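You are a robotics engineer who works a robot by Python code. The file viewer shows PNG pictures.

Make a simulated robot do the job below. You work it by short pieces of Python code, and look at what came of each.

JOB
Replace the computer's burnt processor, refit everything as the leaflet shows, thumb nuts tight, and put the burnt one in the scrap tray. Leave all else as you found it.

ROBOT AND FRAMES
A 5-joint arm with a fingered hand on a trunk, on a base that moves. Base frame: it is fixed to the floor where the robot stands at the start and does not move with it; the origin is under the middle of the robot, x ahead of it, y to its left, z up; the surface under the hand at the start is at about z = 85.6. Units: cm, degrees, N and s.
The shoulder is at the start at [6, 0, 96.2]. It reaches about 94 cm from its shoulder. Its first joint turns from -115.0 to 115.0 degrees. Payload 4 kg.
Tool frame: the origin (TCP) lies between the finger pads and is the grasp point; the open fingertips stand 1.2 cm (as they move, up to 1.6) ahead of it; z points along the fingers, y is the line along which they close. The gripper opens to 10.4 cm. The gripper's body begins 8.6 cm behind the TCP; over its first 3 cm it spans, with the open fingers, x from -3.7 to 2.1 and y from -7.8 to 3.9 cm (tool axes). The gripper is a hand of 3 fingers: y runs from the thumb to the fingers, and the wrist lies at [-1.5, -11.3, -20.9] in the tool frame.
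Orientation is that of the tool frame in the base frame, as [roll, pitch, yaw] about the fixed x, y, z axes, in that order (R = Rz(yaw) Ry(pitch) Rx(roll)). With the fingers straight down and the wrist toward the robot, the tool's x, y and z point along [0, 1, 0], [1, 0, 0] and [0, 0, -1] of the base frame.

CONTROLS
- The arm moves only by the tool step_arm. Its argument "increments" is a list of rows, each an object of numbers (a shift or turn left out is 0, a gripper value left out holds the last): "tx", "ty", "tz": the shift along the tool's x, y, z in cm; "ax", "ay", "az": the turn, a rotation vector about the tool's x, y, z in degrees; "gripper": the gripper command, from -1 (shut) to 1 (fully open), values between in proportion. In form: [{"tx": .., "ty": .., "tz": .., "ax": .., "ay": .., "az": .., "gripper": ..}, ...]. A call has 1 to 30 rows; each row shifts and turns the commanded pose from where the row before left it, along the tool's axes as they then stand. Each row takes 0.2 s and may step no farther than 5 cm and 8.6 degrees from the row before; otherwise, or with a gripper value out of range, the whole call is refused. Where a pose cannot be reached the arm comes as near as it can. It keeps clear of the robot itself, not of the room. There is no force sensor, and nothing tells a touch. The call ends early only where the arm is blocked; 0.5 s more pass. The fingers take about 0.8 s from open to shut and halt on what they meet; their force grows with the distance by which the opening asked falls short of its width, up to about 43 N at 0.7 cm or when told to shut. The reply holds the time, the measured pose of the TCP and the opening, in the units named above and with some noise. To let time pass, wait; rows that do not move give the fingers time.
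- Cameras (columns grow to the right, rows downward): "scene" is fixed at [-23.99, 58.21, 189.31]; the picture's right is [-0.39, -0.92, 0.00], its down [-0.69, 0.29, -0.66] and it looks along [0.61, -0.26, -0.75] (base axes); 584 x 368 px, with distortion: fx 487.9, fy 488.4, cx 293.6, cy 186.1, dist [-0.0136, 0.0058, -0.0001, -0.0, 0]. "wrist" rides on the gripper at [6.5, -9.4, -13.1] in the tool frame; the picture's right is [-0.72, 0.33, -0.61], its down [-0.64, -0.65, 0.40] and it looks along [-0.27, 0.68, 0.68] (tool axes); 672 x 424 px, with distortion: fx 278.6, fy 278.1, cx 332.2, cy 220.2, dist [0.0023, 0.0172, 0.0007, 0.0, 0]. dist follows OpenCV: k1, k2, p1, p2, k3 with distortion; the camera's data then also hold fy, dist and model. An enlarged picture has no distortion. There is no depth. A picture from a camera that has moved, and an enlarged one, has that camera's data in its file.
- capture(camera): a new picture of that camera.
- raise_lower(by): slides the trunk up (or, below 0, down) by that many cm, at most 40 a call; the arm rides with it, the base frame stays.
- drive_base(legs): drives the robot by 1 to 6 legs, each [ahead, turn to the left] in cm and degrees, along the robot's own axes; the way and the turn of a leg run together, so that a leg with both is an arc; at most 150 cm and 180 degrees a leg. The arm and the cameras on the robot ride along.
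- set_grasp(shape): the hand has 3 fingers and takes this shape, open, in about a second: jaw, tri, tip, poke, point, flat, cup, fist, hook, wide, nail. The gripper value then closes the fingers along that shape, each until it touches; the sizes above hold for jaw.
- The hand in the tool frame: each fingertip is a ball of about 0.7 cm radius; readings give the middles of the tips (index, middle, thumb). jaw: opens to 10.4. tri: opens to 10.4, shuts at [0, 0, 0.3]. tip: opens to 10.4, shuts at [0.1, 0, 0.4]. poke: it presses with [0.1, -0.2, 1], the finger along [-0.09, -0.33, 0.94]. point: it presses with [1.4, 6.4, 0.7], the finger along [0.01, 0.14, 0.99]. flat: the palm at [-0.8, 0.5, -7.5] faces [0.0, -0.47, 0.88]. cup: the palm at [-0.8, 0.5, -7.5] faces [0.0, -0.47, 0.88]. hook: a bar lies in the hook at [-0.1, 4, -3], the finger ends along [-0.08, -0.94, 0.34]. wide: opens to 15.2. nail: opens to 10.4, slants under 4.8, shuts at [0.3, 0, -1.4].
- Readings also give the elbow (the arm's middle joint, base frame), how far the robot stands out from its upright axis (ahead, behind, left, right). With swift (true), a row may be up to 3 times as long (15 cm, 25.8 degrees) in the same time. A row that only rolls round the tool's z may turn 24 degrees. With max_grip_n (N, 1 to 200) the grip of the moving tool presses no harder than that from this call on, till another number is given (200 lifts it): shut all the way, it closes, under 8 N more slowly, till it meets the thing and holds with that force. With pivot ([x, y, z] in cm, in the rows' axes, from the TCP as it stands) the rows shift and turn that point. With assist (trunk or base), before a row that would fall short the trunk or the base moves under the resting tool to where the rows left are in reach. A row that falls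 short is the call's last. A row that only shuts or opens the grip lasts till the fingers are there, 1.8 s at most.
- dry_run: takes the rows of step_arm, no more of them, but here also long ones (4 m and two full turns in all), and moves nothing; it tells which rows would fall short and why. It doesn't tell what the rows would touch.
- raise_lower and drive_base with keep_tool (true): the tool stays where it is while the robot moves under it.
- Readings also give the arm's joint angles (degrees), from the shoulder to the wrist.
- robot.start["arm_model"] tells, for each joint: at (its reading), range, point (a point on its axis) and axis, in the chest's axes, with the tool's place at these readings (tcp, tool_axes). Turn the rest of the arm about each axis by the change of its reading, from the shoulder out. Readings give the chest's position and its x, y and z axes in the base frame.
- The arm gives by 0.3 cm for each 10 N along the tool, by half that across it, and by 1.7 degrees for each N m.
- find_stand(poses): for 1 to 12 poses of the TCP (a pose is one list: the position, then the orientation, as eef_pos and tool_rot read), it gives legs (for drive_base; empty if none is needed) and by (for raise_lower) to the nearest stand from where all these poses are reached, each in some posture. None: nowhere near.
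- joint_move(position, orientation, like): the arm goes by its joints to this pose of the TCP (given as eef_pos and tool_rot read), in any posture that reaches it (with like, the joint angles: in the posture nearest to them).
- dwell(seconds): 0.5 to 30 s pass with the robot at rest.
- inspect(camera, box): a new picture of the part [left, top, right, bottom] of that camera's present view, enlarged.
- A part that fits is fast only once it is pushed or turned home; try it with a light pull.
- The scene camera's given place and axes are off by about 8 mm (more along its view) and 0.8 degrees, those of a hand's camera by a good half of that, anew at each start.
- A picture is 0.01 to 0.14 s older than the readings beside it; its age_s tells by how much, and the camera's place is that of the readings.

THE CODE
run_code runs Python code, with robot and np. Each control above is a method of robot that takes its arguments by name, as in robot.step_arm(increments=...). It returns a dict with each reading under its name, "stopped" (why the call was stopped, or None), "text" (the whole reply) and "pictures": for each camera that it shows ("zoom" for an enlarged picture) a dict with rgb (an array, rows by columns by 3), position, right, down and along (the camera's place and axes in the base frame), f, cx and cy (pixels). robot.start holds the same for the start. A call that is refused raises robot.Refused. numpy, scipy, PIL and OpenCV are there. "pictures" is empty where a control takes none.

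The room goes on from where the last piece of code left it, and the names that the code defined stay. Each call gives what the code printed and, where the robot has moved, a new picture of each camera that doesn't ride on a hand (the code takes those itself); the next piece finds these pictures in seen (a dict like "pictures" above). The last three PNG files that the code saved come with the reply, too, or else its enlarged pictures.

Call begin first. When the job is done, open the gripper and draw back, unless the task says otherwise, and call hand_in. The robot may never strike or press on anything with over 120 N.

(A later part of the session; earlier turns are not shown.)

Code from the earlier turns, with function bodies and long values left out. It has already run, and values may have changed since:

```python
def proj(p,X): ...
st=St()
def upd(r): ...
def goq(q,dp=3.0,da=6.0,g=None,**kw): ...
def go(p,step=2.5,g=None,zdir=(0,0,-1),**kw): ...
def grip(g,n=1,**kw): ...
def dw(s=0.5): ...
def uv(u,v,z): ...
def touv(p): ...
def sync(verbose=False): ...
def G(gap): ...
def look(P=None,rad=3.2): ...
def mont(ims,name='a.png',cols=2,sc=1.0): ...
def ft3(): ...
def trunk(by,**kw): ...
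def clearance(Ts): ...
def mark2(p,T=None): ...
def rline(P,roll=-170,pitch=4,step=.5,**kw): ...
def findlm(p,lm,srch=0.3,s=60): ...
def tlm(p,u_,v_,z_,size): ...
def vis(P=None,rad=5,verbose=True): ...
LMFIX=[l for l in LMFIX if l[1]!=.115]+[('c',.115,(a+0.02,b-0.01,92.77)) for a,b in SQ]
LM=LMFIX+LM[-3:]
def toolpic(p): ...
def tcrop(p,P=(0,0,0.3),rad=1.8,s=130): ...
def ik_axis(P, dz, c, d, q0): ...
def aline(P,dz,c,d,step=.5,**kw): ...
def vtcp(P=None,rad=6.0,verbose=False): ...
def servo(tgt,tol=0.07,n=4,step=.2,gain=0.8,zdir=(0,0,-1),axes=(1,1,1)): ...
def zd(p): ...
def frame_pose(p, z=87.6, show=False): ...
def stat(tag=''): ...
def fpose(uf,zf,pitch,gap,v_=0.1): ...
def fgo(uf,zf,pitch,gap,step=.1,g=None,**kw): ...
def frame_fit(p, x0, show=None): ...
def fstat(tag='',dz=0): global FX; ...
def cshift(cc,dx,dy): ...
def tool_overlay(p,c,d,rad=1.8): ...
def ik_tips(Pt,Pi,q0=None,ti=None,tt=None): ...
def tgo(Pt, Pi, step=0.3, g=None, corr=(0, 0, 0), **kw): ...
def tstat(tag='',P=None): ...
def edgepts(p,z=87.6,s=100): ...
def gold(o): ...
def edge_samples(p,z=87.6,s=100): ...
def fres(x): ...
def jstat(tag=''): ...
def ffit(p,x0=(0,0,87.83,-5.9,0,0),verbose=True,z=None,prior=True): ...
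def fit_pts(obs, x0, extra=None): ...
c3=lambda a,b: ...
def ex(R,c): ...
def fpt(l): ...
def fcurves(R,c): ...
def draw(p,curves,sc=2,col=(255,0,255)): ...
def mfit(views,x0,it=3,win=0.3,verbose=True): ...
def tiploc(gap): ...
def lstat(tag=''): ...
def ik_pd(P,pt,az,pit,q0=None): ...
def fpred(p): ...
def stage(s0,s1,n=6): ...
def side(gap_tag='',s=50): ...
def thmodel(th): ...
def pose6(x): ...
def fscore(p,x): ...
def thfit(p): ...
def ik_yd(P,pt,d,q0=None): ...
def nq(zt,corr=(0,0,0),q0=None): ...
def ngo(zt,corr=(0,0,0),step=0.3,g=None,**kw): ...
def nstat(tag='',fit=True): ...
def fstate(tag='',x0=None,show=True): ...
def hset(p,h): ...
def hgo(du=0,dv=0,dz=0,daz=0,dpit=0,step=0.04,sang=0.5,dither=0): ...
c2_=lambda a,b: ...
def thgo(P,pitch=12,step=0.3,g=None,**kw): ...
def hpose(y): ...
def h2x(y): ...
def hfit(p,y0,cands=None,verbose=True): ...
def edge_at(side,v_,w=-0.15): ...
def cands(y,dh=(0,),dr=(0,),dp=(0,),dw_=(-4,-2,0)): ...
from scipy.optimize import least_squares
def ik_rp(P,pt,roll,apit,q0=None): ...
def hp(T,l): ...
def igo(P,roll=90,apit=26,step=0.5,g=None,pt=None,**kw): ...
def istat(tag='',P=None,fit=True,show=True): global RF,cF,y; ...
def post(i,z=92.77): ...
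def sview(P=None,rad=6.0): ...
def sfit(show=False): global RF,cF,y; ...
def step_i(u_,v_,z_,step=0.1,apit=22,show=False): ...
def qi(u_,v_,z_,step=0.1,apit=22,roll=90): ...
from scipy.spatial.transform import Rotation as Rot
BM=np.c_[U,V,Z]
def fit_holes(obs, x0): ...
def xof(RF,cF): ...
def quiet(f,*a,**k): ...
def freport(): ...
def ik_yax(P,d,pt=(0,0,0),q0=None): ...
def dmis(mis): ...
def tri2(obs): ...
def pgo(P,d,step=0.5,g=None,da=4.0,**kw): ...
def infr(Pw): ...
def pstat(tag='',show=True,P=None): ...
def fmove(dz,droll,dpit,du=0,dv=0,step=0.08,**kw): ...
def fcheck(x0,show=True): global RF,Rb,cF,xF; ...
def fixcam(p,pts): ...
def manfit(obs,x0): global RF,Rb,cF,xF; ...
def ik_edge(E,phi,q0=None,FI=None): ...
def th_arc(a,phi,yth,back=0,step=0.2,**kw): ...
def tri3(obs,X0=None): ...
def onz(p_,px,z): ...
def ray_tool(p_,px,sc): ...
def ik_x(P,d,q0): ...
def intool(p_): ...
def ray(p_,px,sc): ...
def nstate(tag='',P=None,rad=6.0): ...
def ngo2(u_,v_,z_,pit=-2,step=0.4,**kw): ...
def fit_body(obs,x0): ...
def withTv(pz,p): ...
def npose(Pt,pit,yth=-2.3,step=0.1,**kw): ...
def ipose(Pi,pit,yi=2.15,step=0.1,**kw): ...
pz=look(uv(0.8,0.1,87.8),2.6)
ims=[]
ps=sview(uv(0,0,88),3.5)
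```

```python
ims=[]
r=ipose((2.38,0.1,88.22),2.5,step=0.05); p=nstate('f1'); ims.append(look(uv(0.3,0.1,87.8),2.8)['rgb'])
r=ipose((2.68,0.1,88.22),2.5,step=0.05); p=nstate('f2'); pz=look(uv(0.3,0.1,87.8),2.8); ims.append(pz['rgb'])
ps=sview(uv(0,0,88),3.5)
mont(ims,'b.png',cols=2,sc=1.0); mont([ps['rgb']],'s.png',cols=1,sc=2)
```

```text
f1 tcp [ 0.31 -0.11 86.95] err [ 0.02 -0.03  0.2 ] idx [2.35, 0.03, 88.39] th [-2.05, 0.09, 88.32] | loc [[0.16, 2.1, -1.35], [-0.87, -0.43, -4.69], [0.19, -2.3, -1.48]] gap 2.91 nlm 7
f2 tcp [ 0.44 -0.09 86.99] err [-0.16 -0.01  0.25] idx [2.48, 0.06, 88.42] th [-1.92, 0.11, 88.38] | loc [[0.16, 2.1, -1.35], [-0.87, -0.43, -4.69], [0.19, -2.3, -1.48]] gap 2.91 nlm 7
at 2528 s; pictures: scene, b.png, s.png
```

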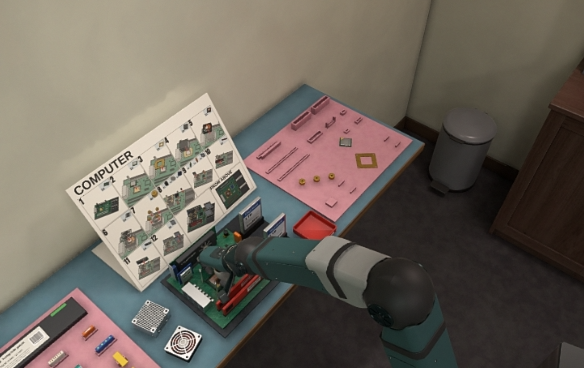

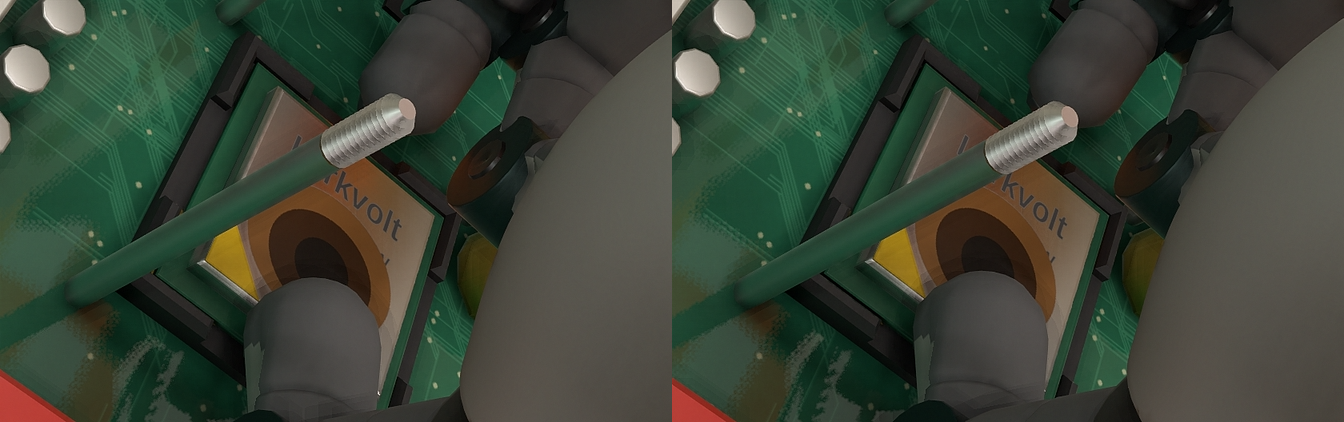

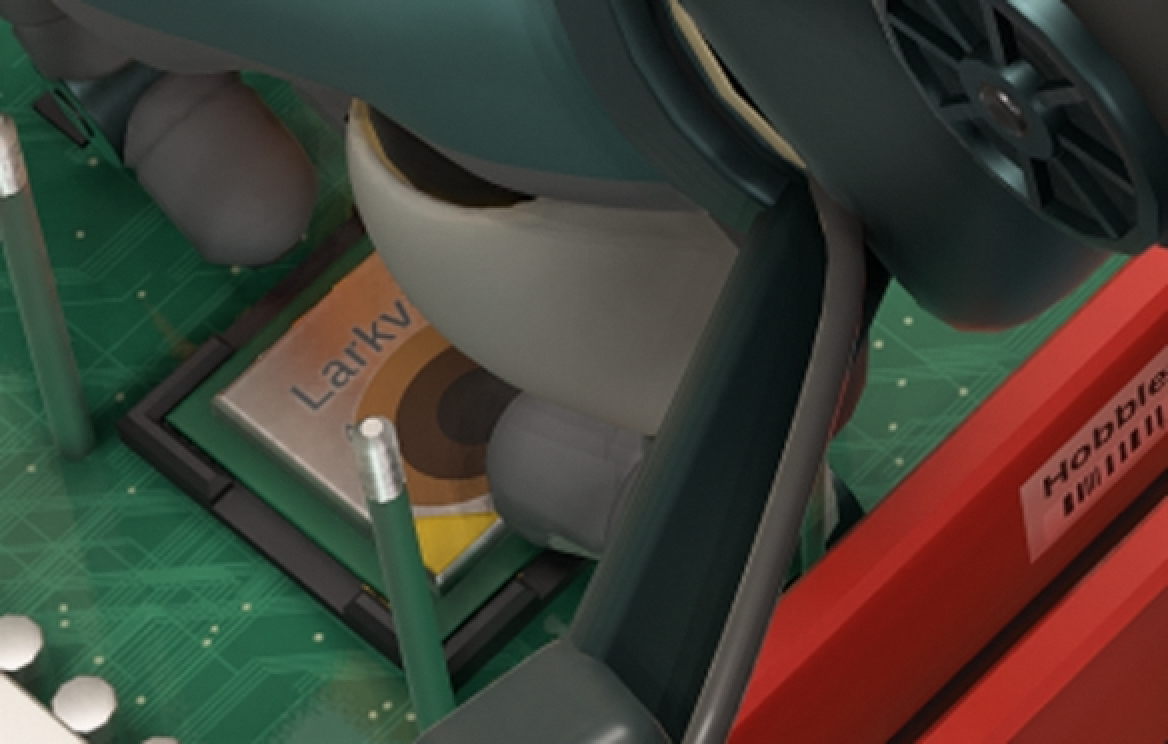

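```python
ims=[]
r=ipose((2.4,0.1,88.75),0,step=0.15)
r=quiet(grip,G(3.2),1,max_grip_n=10); dw(0.8); sync()
r=ngo2(0.16,-0.1,87.1,step=0.12); p=nstate('over')
r=ngo2(0.13,-0.1,86.72,step=0.08); p=nstate('low'); ims.append(look(uv(0.3,0.1,87.8),2.8)['rgb'])
r=ngo2(0.13,-0.1,86.55,step=0.08); p=nstate('floor'); ims.append(look(uv(0.3,0.1,87.8),2.8)['rgb'])
pz=look(uv(1.8,0.1,87.6),1.8)
ps=sview(uv(0.5,0,88),3.0)
mont(ims,'b.png',cols=2,sc=1.0); mont([pz['rgb']],'a.png',cols=1,sc=1.5); mont([ps['rgb']],'s.png',cols=1,sc=2)
```

```text
over tcp [ 0.17 -0.12 86.96] err [ 0.01 -0.02 -0.14] idx [2.48, 0.1, 88.2] th [-2.18, 0.09, 88.5] | loc [[0.24, 2.26, -1.33], [-0.87, -0.43, -4.69], [0.19, -2.41, -1.46]] gap 3.19 nlm 8
low tcp [ 0.16 -0.1  86.65] err [ 0.03 -0.   -0.07] idx [2.47, 0.11, 87.9] th [-2.19, 0.1, 88.19] | loc [[0.24, 2.26, -1.33], [-0.87, -0.43, -4.69], [0.19, -2.41, -1.46]] gap 3.19 nlm 8
floor tcp [ 0.09 -0.05 86.53] err [-0.04  0.05 -0.02] idx [2.4, 0.17, 87.78] th [-2.15, 0.23, 88.12] | loc [[0.24, 2.26, -1.33], [-0.87, -0.43, -4.69], [0.27, -2.3, -1.51]] gap 3.19 nlm 8
at 2534 s; pictures: scene, b.png, a.png, s.png
```

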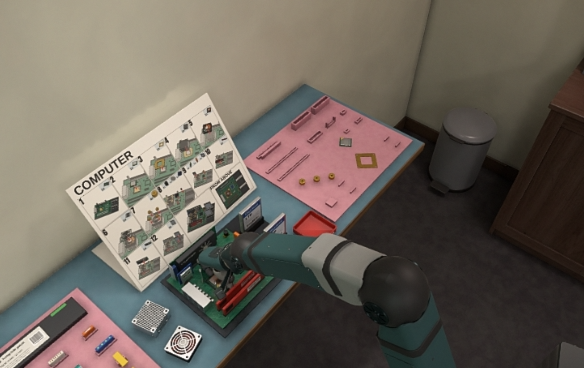

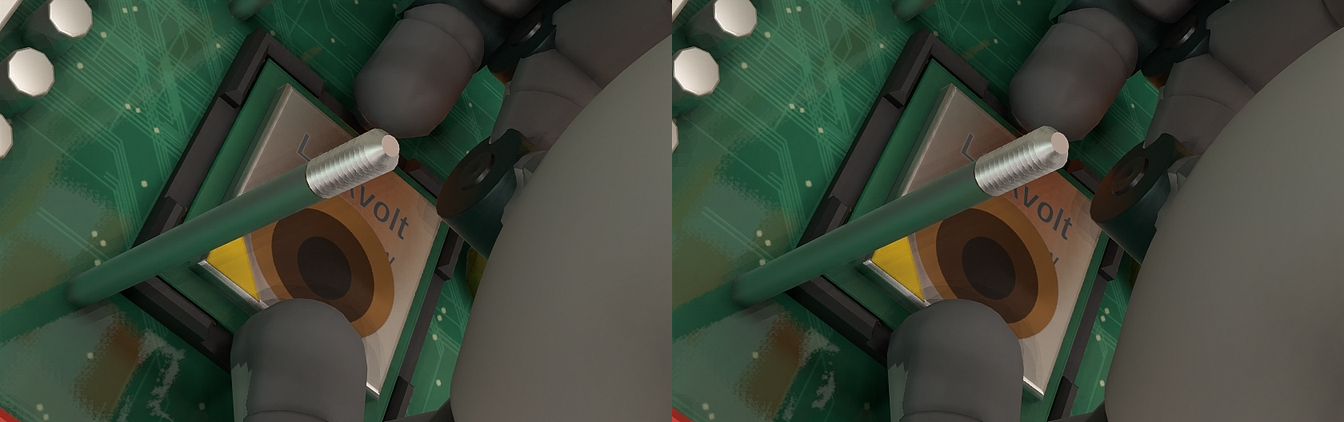

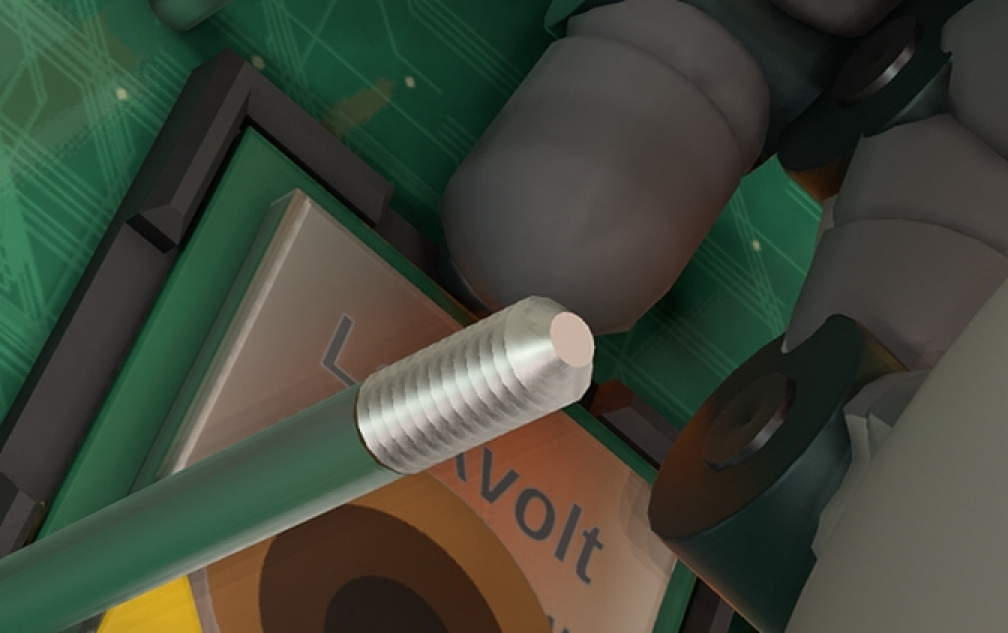

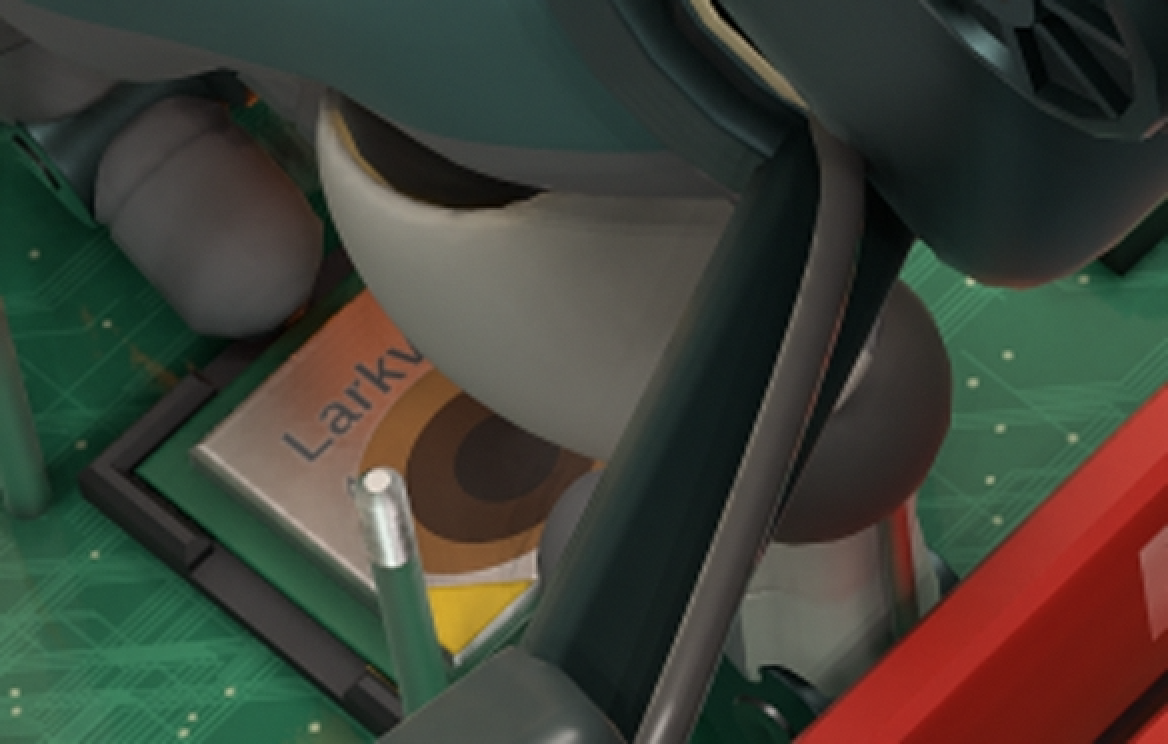

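```python
ims=[]
r=quiet(grip,-1,1,max_grip_n=10); dw(0.6); p=nstate('shut'); ims.append(look(uv(0.3,0.1,87.8),2.8)['rgb'])
c_=touv(st.Tc[:3,:3]@np.array([0.18,-2.15,-1.5])+st.Tc[:3,3]); print(c_)
r=npose((c_[0],c_[1],c_[2]+0.05),1.0,yth=-2.15); p=nstate('p1'); ims.append(look(uv(0.3,0.1,87.8),2.8)['rgb'])
ps=sview(uv(0.5,0,88),3.0)
mont(ims,'b.png',cols=2,sc=1.0); mont([ps['rgb']],'s.png',cols=1,sc=2)
```

```text
shut tcp [ 0.08 -0.07 86.52] err [-0.05  0.03 -0.03] idx [2.38, 0.15, 87.78] th [-2.0, 0.18, 88.07] | loc [[0.24, 2.26, -1.33], [-0.91, -0.3, -5.55], [0.23, -2.13, -1.47]] gap 3.0 nlm 8
[-1.96  0.1  88.12]
p1 tcp [ 0.17 -0.04 86.76] err [-0.04  0.06  0.05] idx [2.34, 0.07, 88.18] th [-1.98, 0.2, 88.2] | loc [[0.13, 2.19, -1.39], [-0.89, -0.28, -5.91], [0.23, -2.13, -1.47]] gap 2.99 nlm 8
at 2536 s; pictures: scene, b.png, s.png
```

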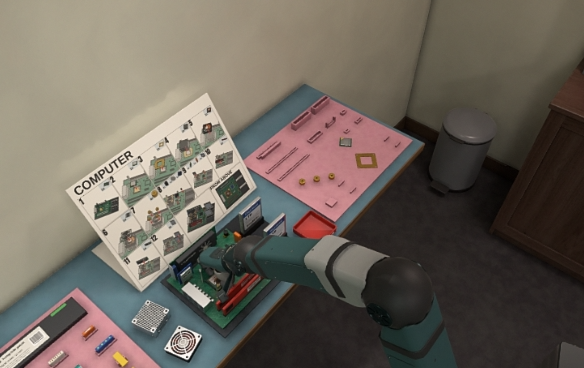

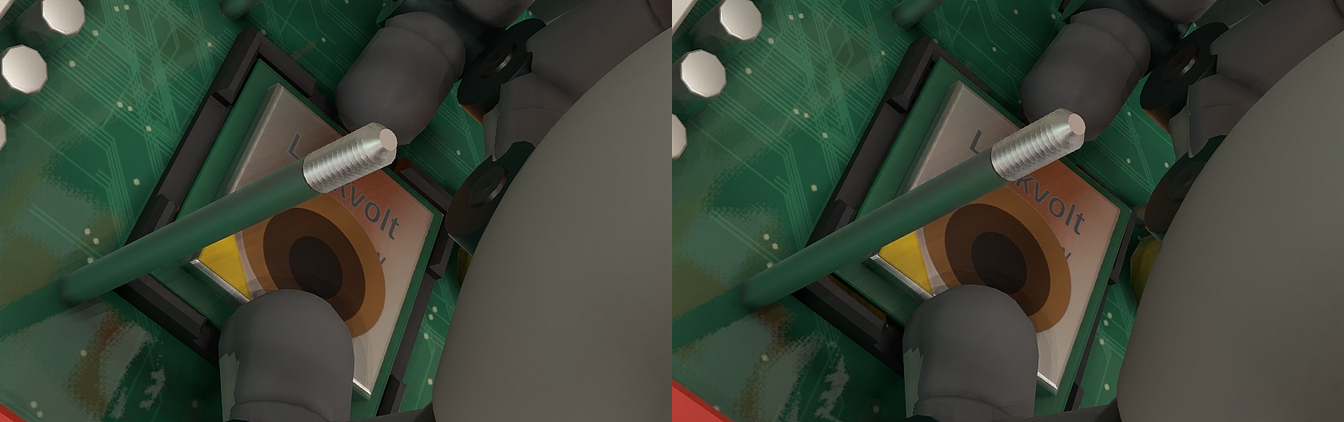

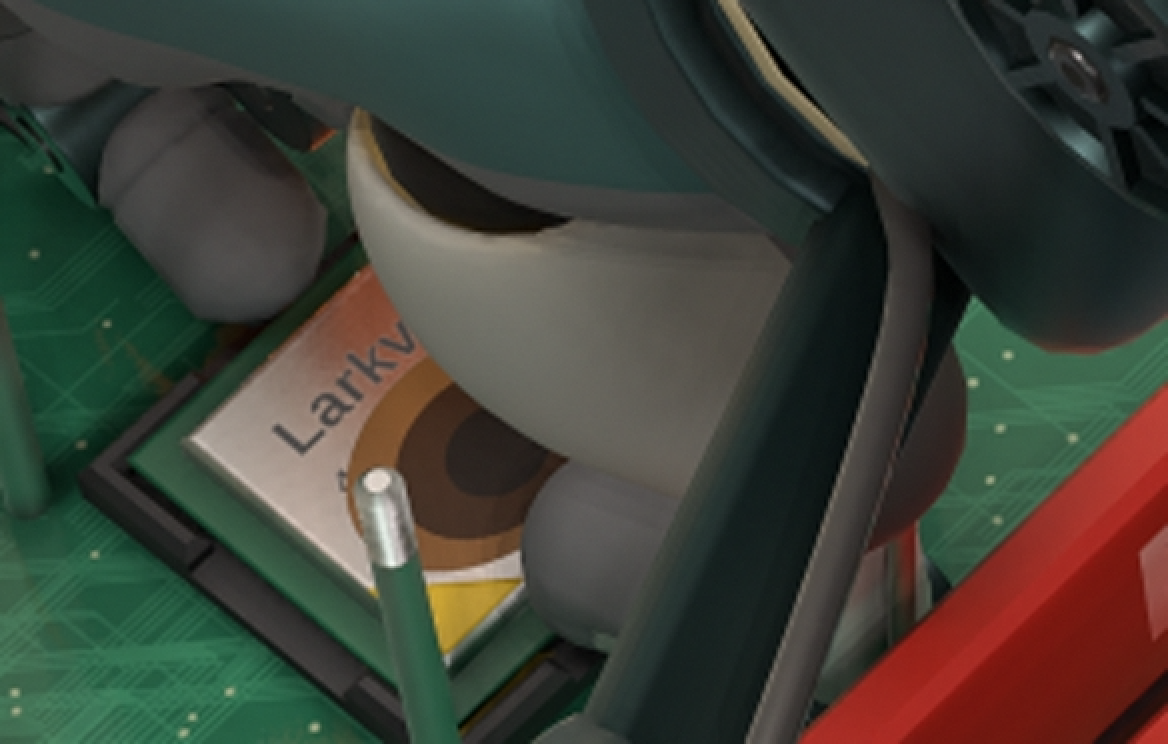

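```python
ims=[]
r=npose((c_[0]+0.05,c_[1],c_[2]+0.08),2.0,yth=-2.15)
r=npose((c_[0]+0.38,c_[1],c_[2]+0.08),2.0,yth=-2.15,step=0.08); p=nstate('fwd'); ims.append(look(uv(0.3,0.1,87.8),2.8)['rgb'])
r=npose((c_[0]+0.38,c_[1],c_[2]+0.6),1.0,yth=-2.15,step=0.12); p=nstate('lift'); pz=look(uv(0.3,0.1,87.8),2.8); ims.append(pz['rgb'])
ps=sview(uv(0.5,0,88),3.0)
mont(ims,'b.png',cols=2,sc=1.0); mont([ps['rgb']],'s.png',cols=1,sc=2)
```

```text
fwd tcp [ 0.65 -0.12 86.71] err [ 0.03 -0.01 -0.07] idx [2.79, 0.0, 88.17] th [-1.66, 0.18, 88.14] | loc [[0.13, 2.19, -1.39], [-0.89, -0.28, -5.91], [0.28, -2.26, -1.51]] gap 2.94 nlm 7
lift tcp [ 0.62 -0.09 87.23] err [ 0.03  0.01 -0.03] idx [2.78, 0.03, 88.67] th [-1.74, 0.04, 88.65] | loc [[0.13, 2.19, -1.39], [-0.89, -0.28, -5.91], [0.12, -2.33, -1.47]] gap 2.95 nlm 7
at 2539 s; pictures: scene, b.png, s.png
```

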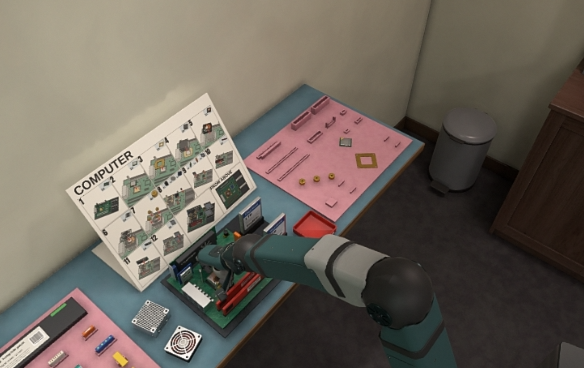

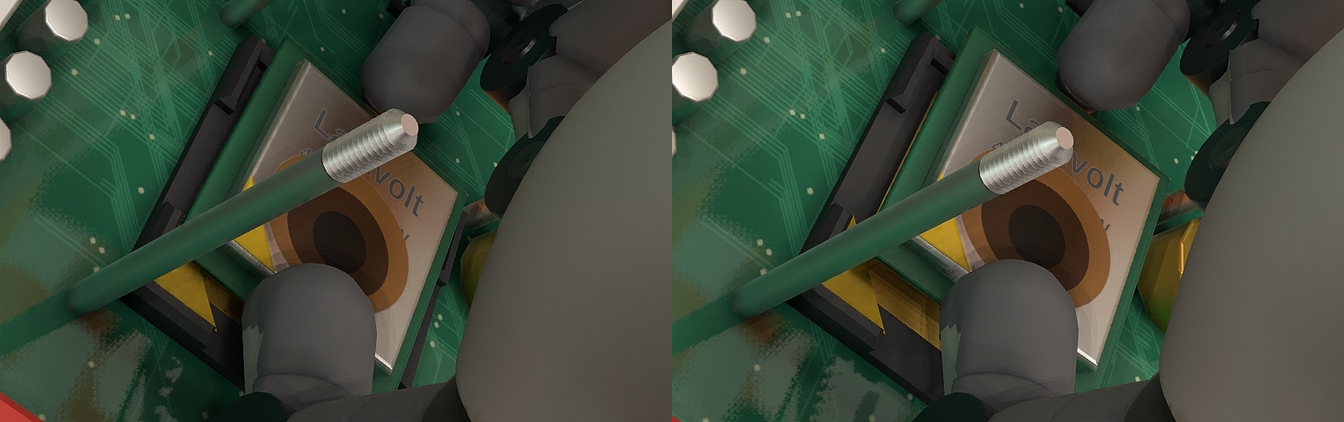

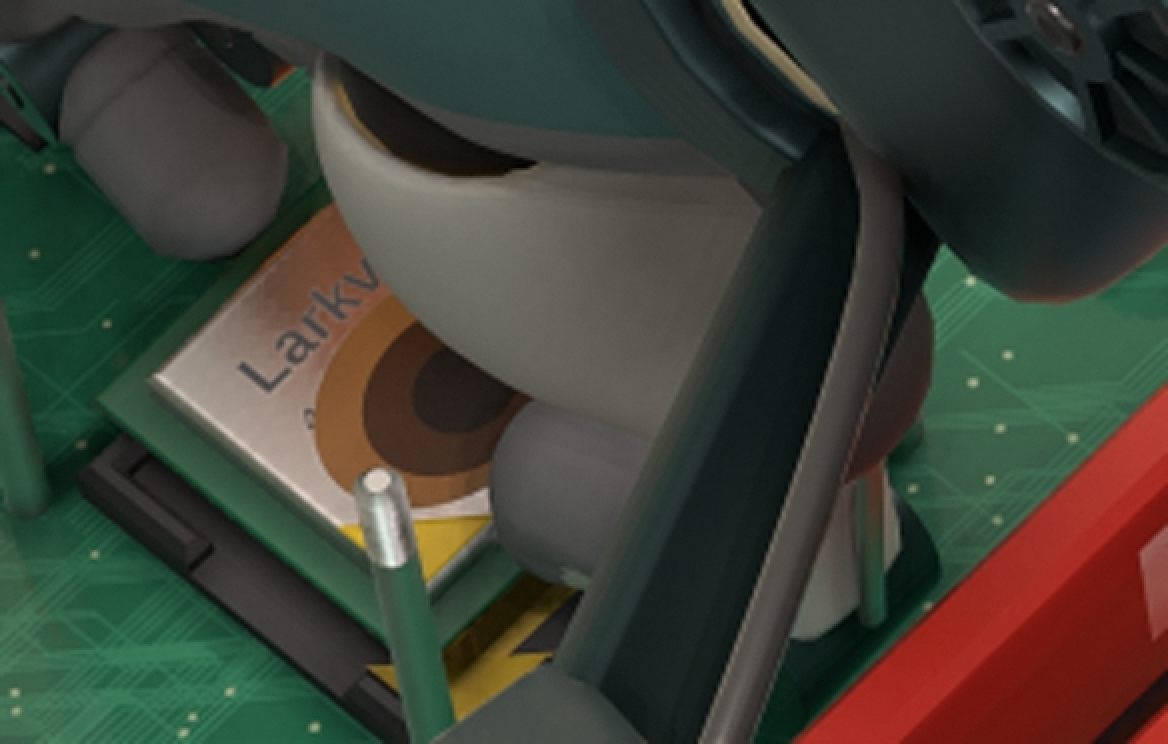

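```python
def hview(l=(0,0,-0.7),rad=2.8):
    T=st.T; return look(T[:3,:3]@np.array(l,float)+T[:3,3],rad)
r=ngo2(0.35,-0.1,88.0,pit=0,step=0.2)
a_=hview(); dw(3.0); b_=hview(); p=nstate('held')
d_=np.abs(a_['rgb'].astype(int)-b_['rgb'].astype(int)).astype(np.uint8)*3
mont([a_['rgb'],b_['rgb'],d_],'b.png',cols=2,sc=1.0)
```

```text
held tcp [ 0.28 -0.03 87.93] err [-0.07  0.07 -0.07] idx [2.47, 0.09, 89.32] th [-2.04, 0.11, 89.4] | loc [[0.13, 2.19, -1.39], [-0.89, -0.28, -5.91], [0.12, -2.33, -1.47]] gap 2.95 nlm 7
at 2543 s; pictures: scene, b.png
```

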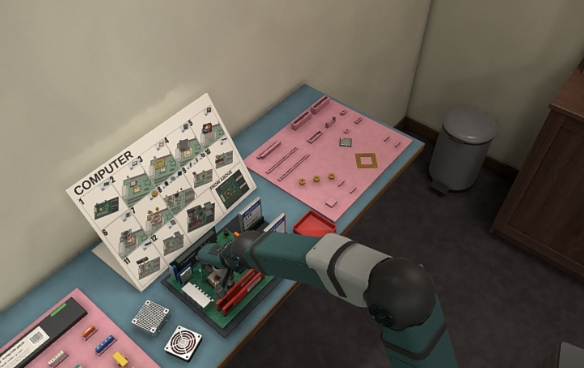

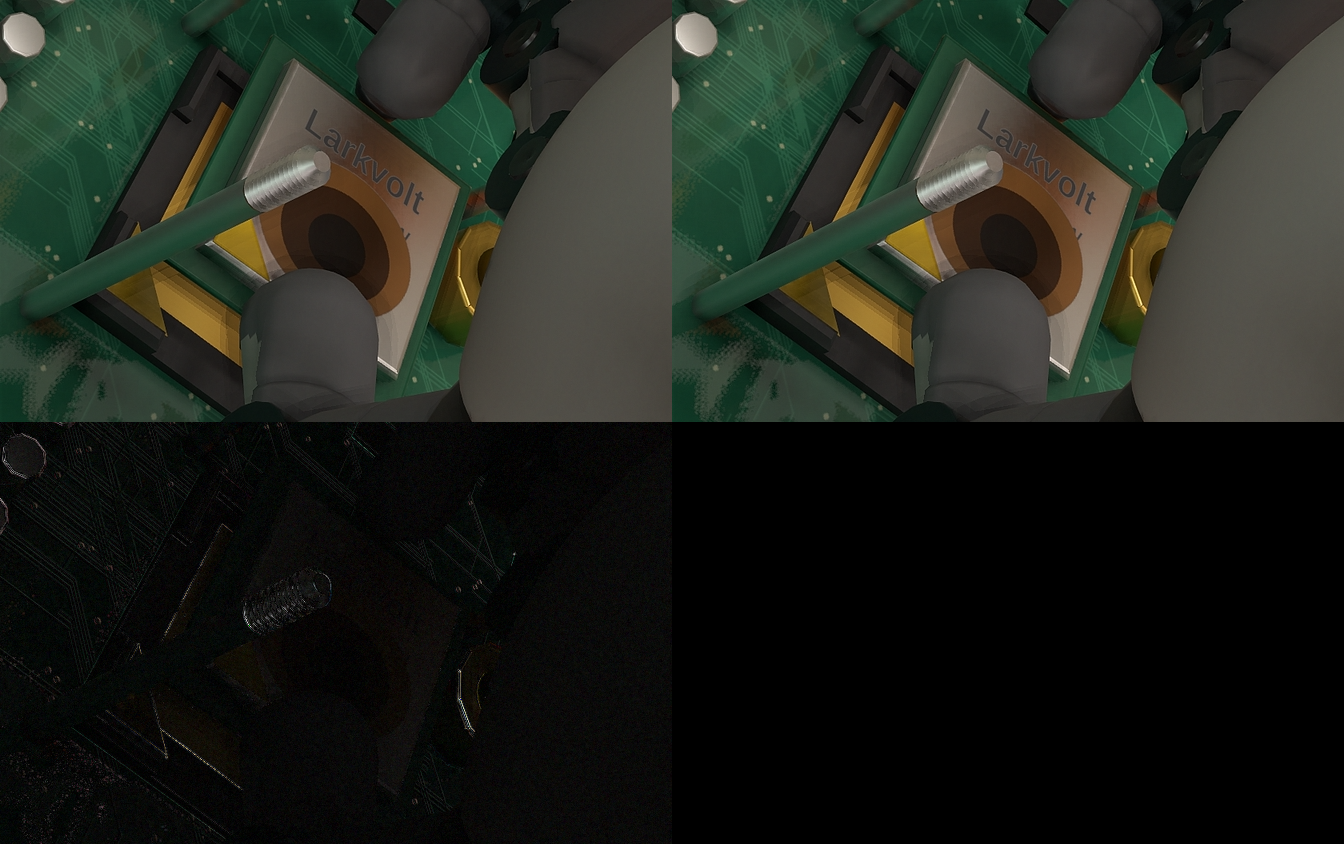

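```python
LM_old=LM; LM=LMFIX
tb=intool(b_)
def fit_in(obs,x0):
    def res(x):
        R=Rot.from_rotvec(np.radians(x[3:])).as_matrix()@np.array([[0,1,0],[1,0,0],[0,0,-1.]])
        return np.concatenate([np.ravel(proj(p_,R@np.array(l,float)+x[:3]))[:2]-np.array(px)/sc for p_,l,px,sc in obs])
    s=least_squares(res,x0); print('in hand',s.x.round(2),'res',np.abs(s.fun).max().round(2)); return s.x
fit_in([(tb,(1.5,1.5,0.3),(293,61),1),(tb,(1.5,-1.5,0.3),(461,186),1),(tb,(-1.5,-1.5,0.3),(399,376),1),(tb,(1.875,1.875,0),(275,38),1),(tb,(1.875,-1.875,0),(471,184),1)],[0,0,-0.8,0,0,0])
r=ngo2(0.3,-0.1,94.5,pit=0,step=0.8)
r=ngo2(0.3,-0.1,103,pit=0,step=2)
pe=look(uv(0,0,87.3),3.0)
r=go(uv(-6.5,-26.5,103),step=2.5)
sync()
r=go(uv(-6.5,-26.5,96),step=2.0)
p=look(uv(-6.5,-26.5,87),7.0); ps=sview(uv(-6.5,-26.5,87),8.0)
mont([pe['rgb']],'e.png',cols=1,sc=1.5); mont([p['rgb']],'a.png',cols=1,sc=2); mont([ps['rgb']],'s.png',cols=1,sc=2)
```

```text
in hand [-0.03 -0.14 -0.7  -2.73 -3.15 -2.15] res 2.81
t 2550.2 uvz [ -6.58 -26.38 103.04] err [-0.08  0.12  0.04] [ 0.22 -0.01 -0.01] gap 0.0 q [43.8  8.6 95.9 38.6  0.2]
t 2551.3 uvz [ -6.45 -26.42  95.89] err [ 0.05  0.08 -0.11] [ 0.22 -0.01  0.  ] gap 0.0 q [ 43.9  11.5 104.1  27.5   0.2]
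at 2551 s; pictures: scene, e.png, a.png, s.png
```

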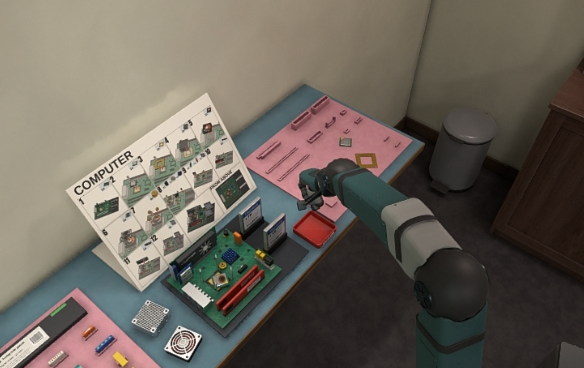

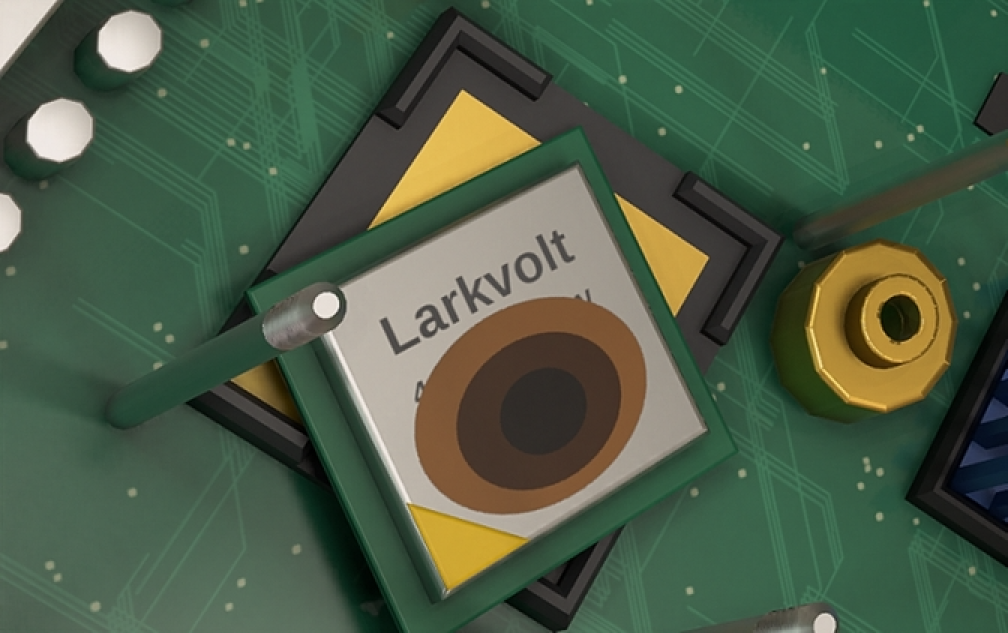

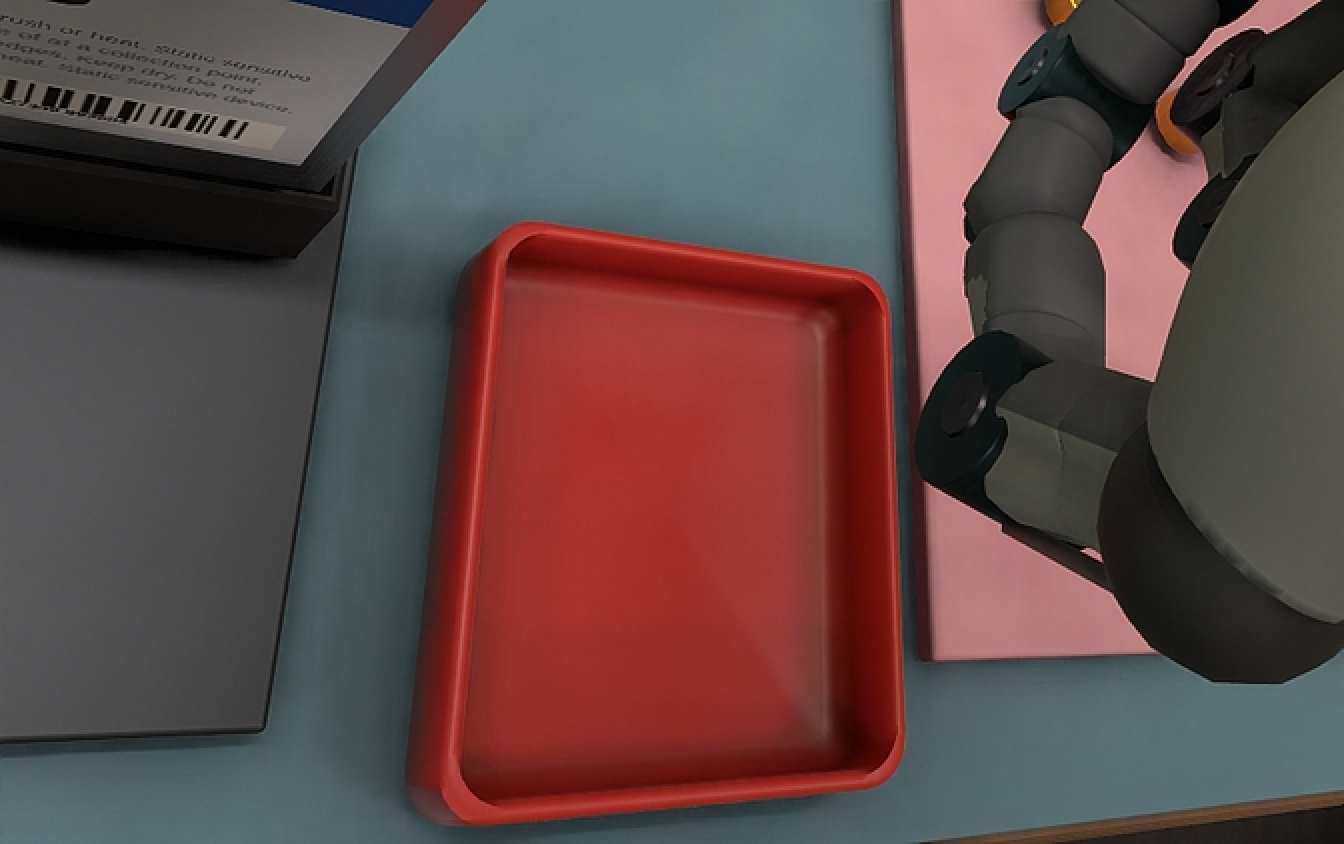

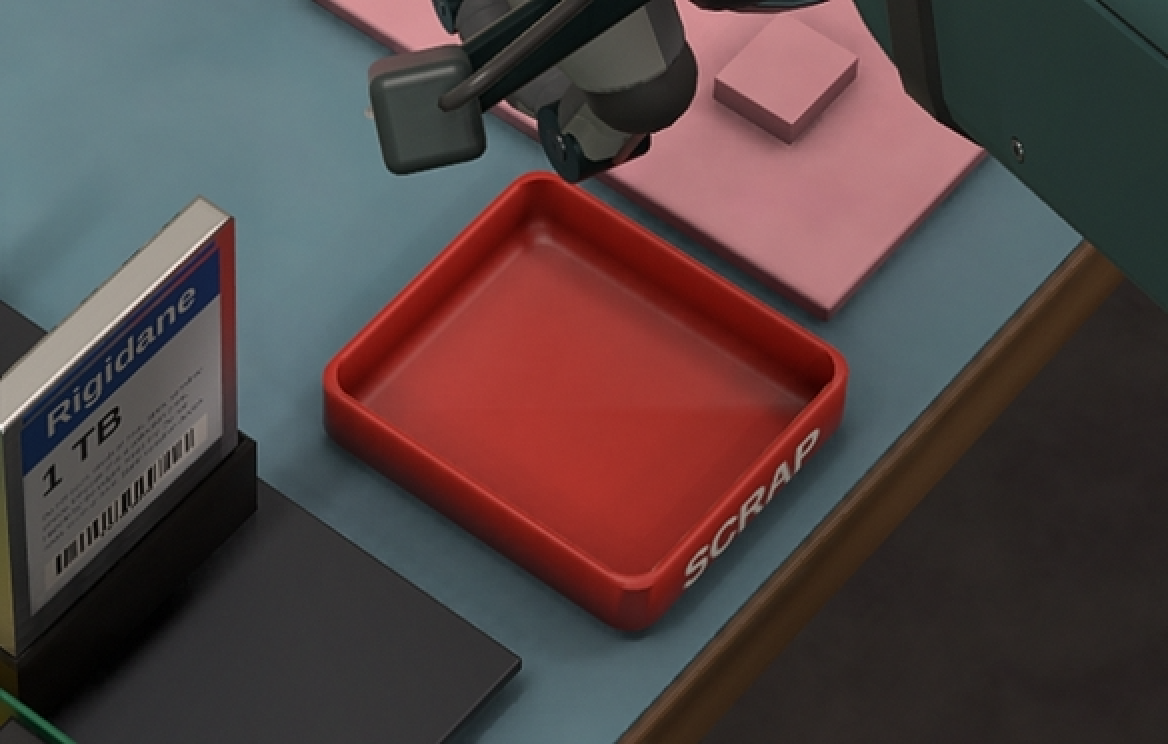

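```python
TRAYP=(p,ps)
r=go(uv(-6.5,-26.5,103),step=2.5)
r=go(uv(1.5,-3,103),step=3.5,g=G(3.3))
sync()
r=go(uv(1.5,-3,95),step=2)
p=nstate('look',uv(-0.5,-0.5,87.5))
pz=withTv(look(uv(-0.8,-0.7,87.6),3.2),p)
ps=sview(uv(-0.8,-0.7,87.6),3.5)
mont([pz['rgb']],'a.png',cols=1,sc=2); mont([ps['rgb']],'s.png',cols=1,sc=2)
```

```text
t 2552.4 uvz [ -6.56 -26.42 103.1 ] err [-0.06  0.08  0.1 ] [ 0.18 -0.1  -0.02] gap 0.0 q [43.9  8.3 96.3 38.4  0.1]
t 2554.6 uvz [  1.52  -3.02 103.31] err [ 0.02 -0.02  0.31] [ 0.29 -0.12 -0.03] gap 3.26 q [18.4 11.6 91.8 39.4  0.3]
t 2556.1 uvz [ 1.61 -2.98 95.05] err [0.11 0.02 0.05] [ 0.19 -0.21 -0.11] gap 3.26 q [ 18.4  14.9 101.1  26.8   0.3]
look tcp [ 1.53 -3.01 95.04] err [ 0.03 -0.01  0.04] idx [3.95, -2.93, 96.44] th [-0.87, -2.67, 96.47] | loc [[0.23, 2.41, -1.39], [-0.75, -0.37, -4.74], [0.2, -2.41, -1.44]] gap 3.26 nlm 10
at 2556 s; pictures: scene, a.png, s.png
```

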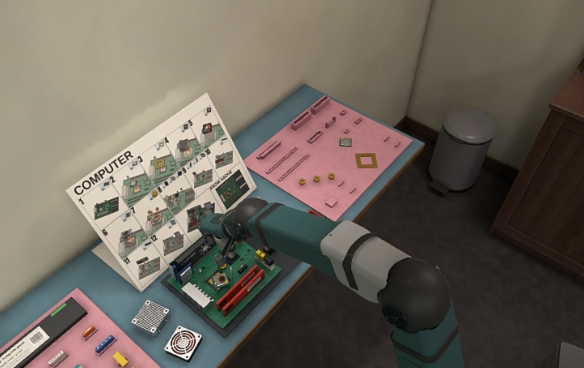

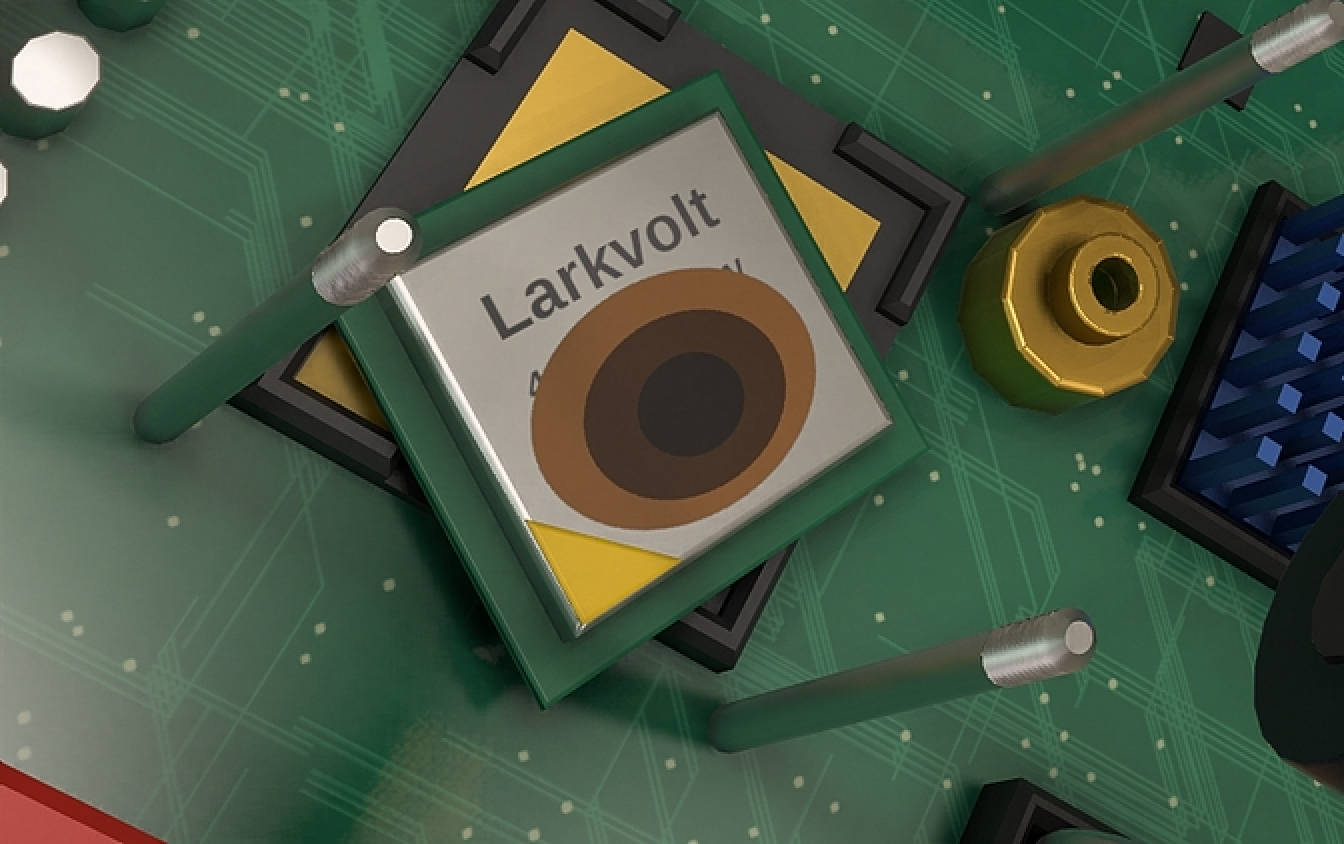

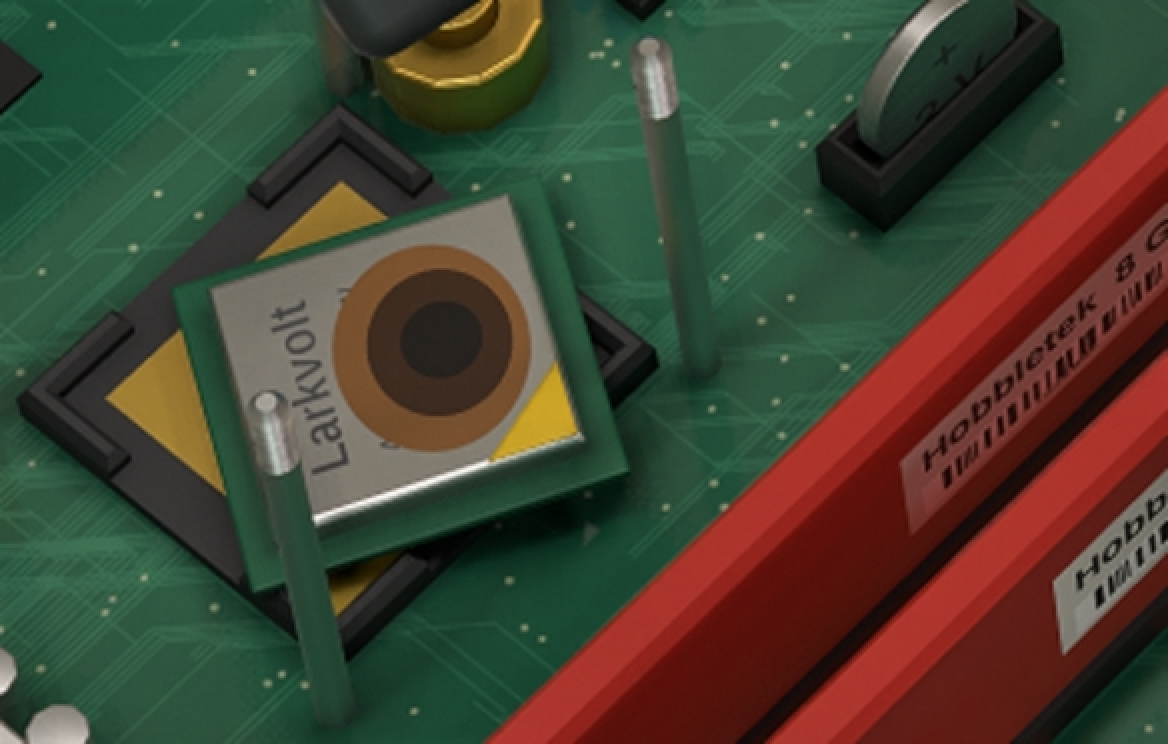

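```python
def shiftc(p_,pts):
    d=np.mean([np.array(px)/2-np.ravel(proj(p_,X))[:2] for X,px in pts],0); q_=dict(p_); q_['cx']+=d[0]; q_['cy']+=d[1]; print('shift',d.round(1)); return q_
psc=shiftc(ps,[(post(0),(265,401)),(post(3),(651,46))])
obsW=[('s',1,-1,(718,72)),('s',-1,-1,(928,447)),('s',-1,1,(541,708)),('l',1,-1,(718,112)),('l',-1,-1,(890,424)),('l',-1,1,(583,626)),('l',1,1,(395,277))]
obsS=[('s',1,-1,(174,290)),('s',-1,-1,(541,178)),('s',-1,1,(629,473)),('s',1,1,(252,590)),('l',1,-1,(211,289)),('l',-1,-1,(509,195)),('l',-1,1,(580,436)),('l',1,1,(313,523))]
def res(x):
    R=BM@Rot.from_rotvec(np.radians(x[3:6])).as_matrix(); c=uv(*x[:3]); out=[]
    for p_,ob in ((pz,obsW),(psc,obsS)):
        for k,a,b,px in ob:
            l=np.array([a*x[6],b*x[6],0]) if k=='s' else np.array([a*x[7],b*x[7],x[8]])
            out.append(np.ravel(proj(p_,R@l+c))[:2]-np.array(px)/2)
    return np.concatenate(out)
s=least_squares(res,[-0.8,-0.7,87.6,0,0,57,1.875,1.5,0.3]); print(s.x.round(2),np.abs(s.fun).max())
R=Rot.from_rotvec(np.radians(s.x[3:6])).as_matrix(); print([(R@np.array([a*s.x[6],b*s.x[6],0])+s.x[:3]).round(2).tolist() for a,b in [(1,1),(1,-1),(-1,-1),(-1,1)]])
for z in (87.2,87.25): print('pad corners',[onz(pz,a,z).round(2).tolist() for a in [(572,29),(880,224)]],'rim foot',[onz(pz,a,z).round(2).tolist() for a in [(927,207),(296,374),(835,152)]])
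print('tray',[tri3([(TRAYP[0],a),(TRAYP[1],b)],uv(-6,-26,87)) for a,b in [((518,228),(328,372)),((877,279),(538,174)),((895,777),(843,360)),((462,808),(633,590))]])
```

```text
shift [-0.1 -1.6]
[-0.58 -0.34 87.35  2.61  2.44 59.7   1.86  1.47  0.35] 14.05145928758975
[[-1.24, 2.2, 87.44], [1.96, 0.33, 87.22], [0.09, -2.87, 87.27], [-3.11, -1.0, 87.49]]
pad corners [[1.6, 1.57, 87.2], [1.59, -1.61, 87.2]] rim foot [[1.96, -1.93, 87.2], [-1.84, 1.87, 87.2], [1.93, -0.94, 87.2]]
pad corners [[1.57, 1.58, 87.25], [1.57, -1.6, 87.25]] rim foot [[1.93, -1.91, 87.25], [-1.85, 1.88, 87.25], [1.91, -0.93, 87.25]]
tray [(array([ -3.63, -23.62,  87.4 ]), np.float64(1.7)), (array([ -2.24, -32.96,  84.12]), np.float64(0.3)), (array([-12.02, -30.98,  87.35]), np.float64(2.5)), (array([-11.99, -23.84,  86.76]), np.float64(1.1))]
at 2556 s; pictures: none, as the robot has not moved
```

```python
NP=onz(pz,(1110,283),88.28); print(NP.round(2), onz(pz,(1089,299),87.88).round(2))
r=quiet(go,uv(1.5,-3.5,97),step=2)
r=robot.set_grasp(shape='tip'); upd(r); st.g=1.0
r=quiet(grip,G(2.5),1,max_grip_n=4); dw(0.8); print(ft3())
sync()
r=quiet(go,uv(NP[0],NP[1]-0.15,91),step=1.0); p=nstate('a',uv(0.5,-1.5,88))
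r=quiet(go,uv(NP[0],NP[1]-0.15,89),step=0.5); p=nstate('b',uv(0.5,-1.5,88))
pz=withTv(look(uv(NP[0],NP[1],88),3.0),p); ps=sview(uv(NP[0],NP[1],88.5),4)
mont([pz['rgb']],'a.png',cols=1,sc=1.5); mont([ps['rgb']],'s.png',cols=1,sc=2)
```

```text
[ 1.78 -3.42 88.28] [ 1.74 -3.45 87.88]
gap 2.48 [ 0.1   1.94  0.41 -0.84 -0.43 -4.68 -0.01 -2.01  0.34]
a tcp [ 1.68 -3.63 90.83] err [-0.1  -0.06 -0.17] idx [3.62, -3.66, 90.43] th [-0.33, -3.51, 90.49] | loc [[0.1, 1.94, 0.41], [-0.84, -0.43, -4.68], [-0.01, -2.01, 0.34]] gap 2.48 nlm 10
b tcp [ 1.88 -3.62 88.94] err [ 0.1  -0.04 -0.06] idx [3.82, -3.64, 88.54] th [-0.13, -3.5, 88.6] | loc [[0.1, 1.94, 0.41], [-0.84, -0.43, -4.68], [-0.01, -2.01, 0.34]] gap 2.48 nlm 10
at 2564 s; pictures: scene, a.png, s.png
```

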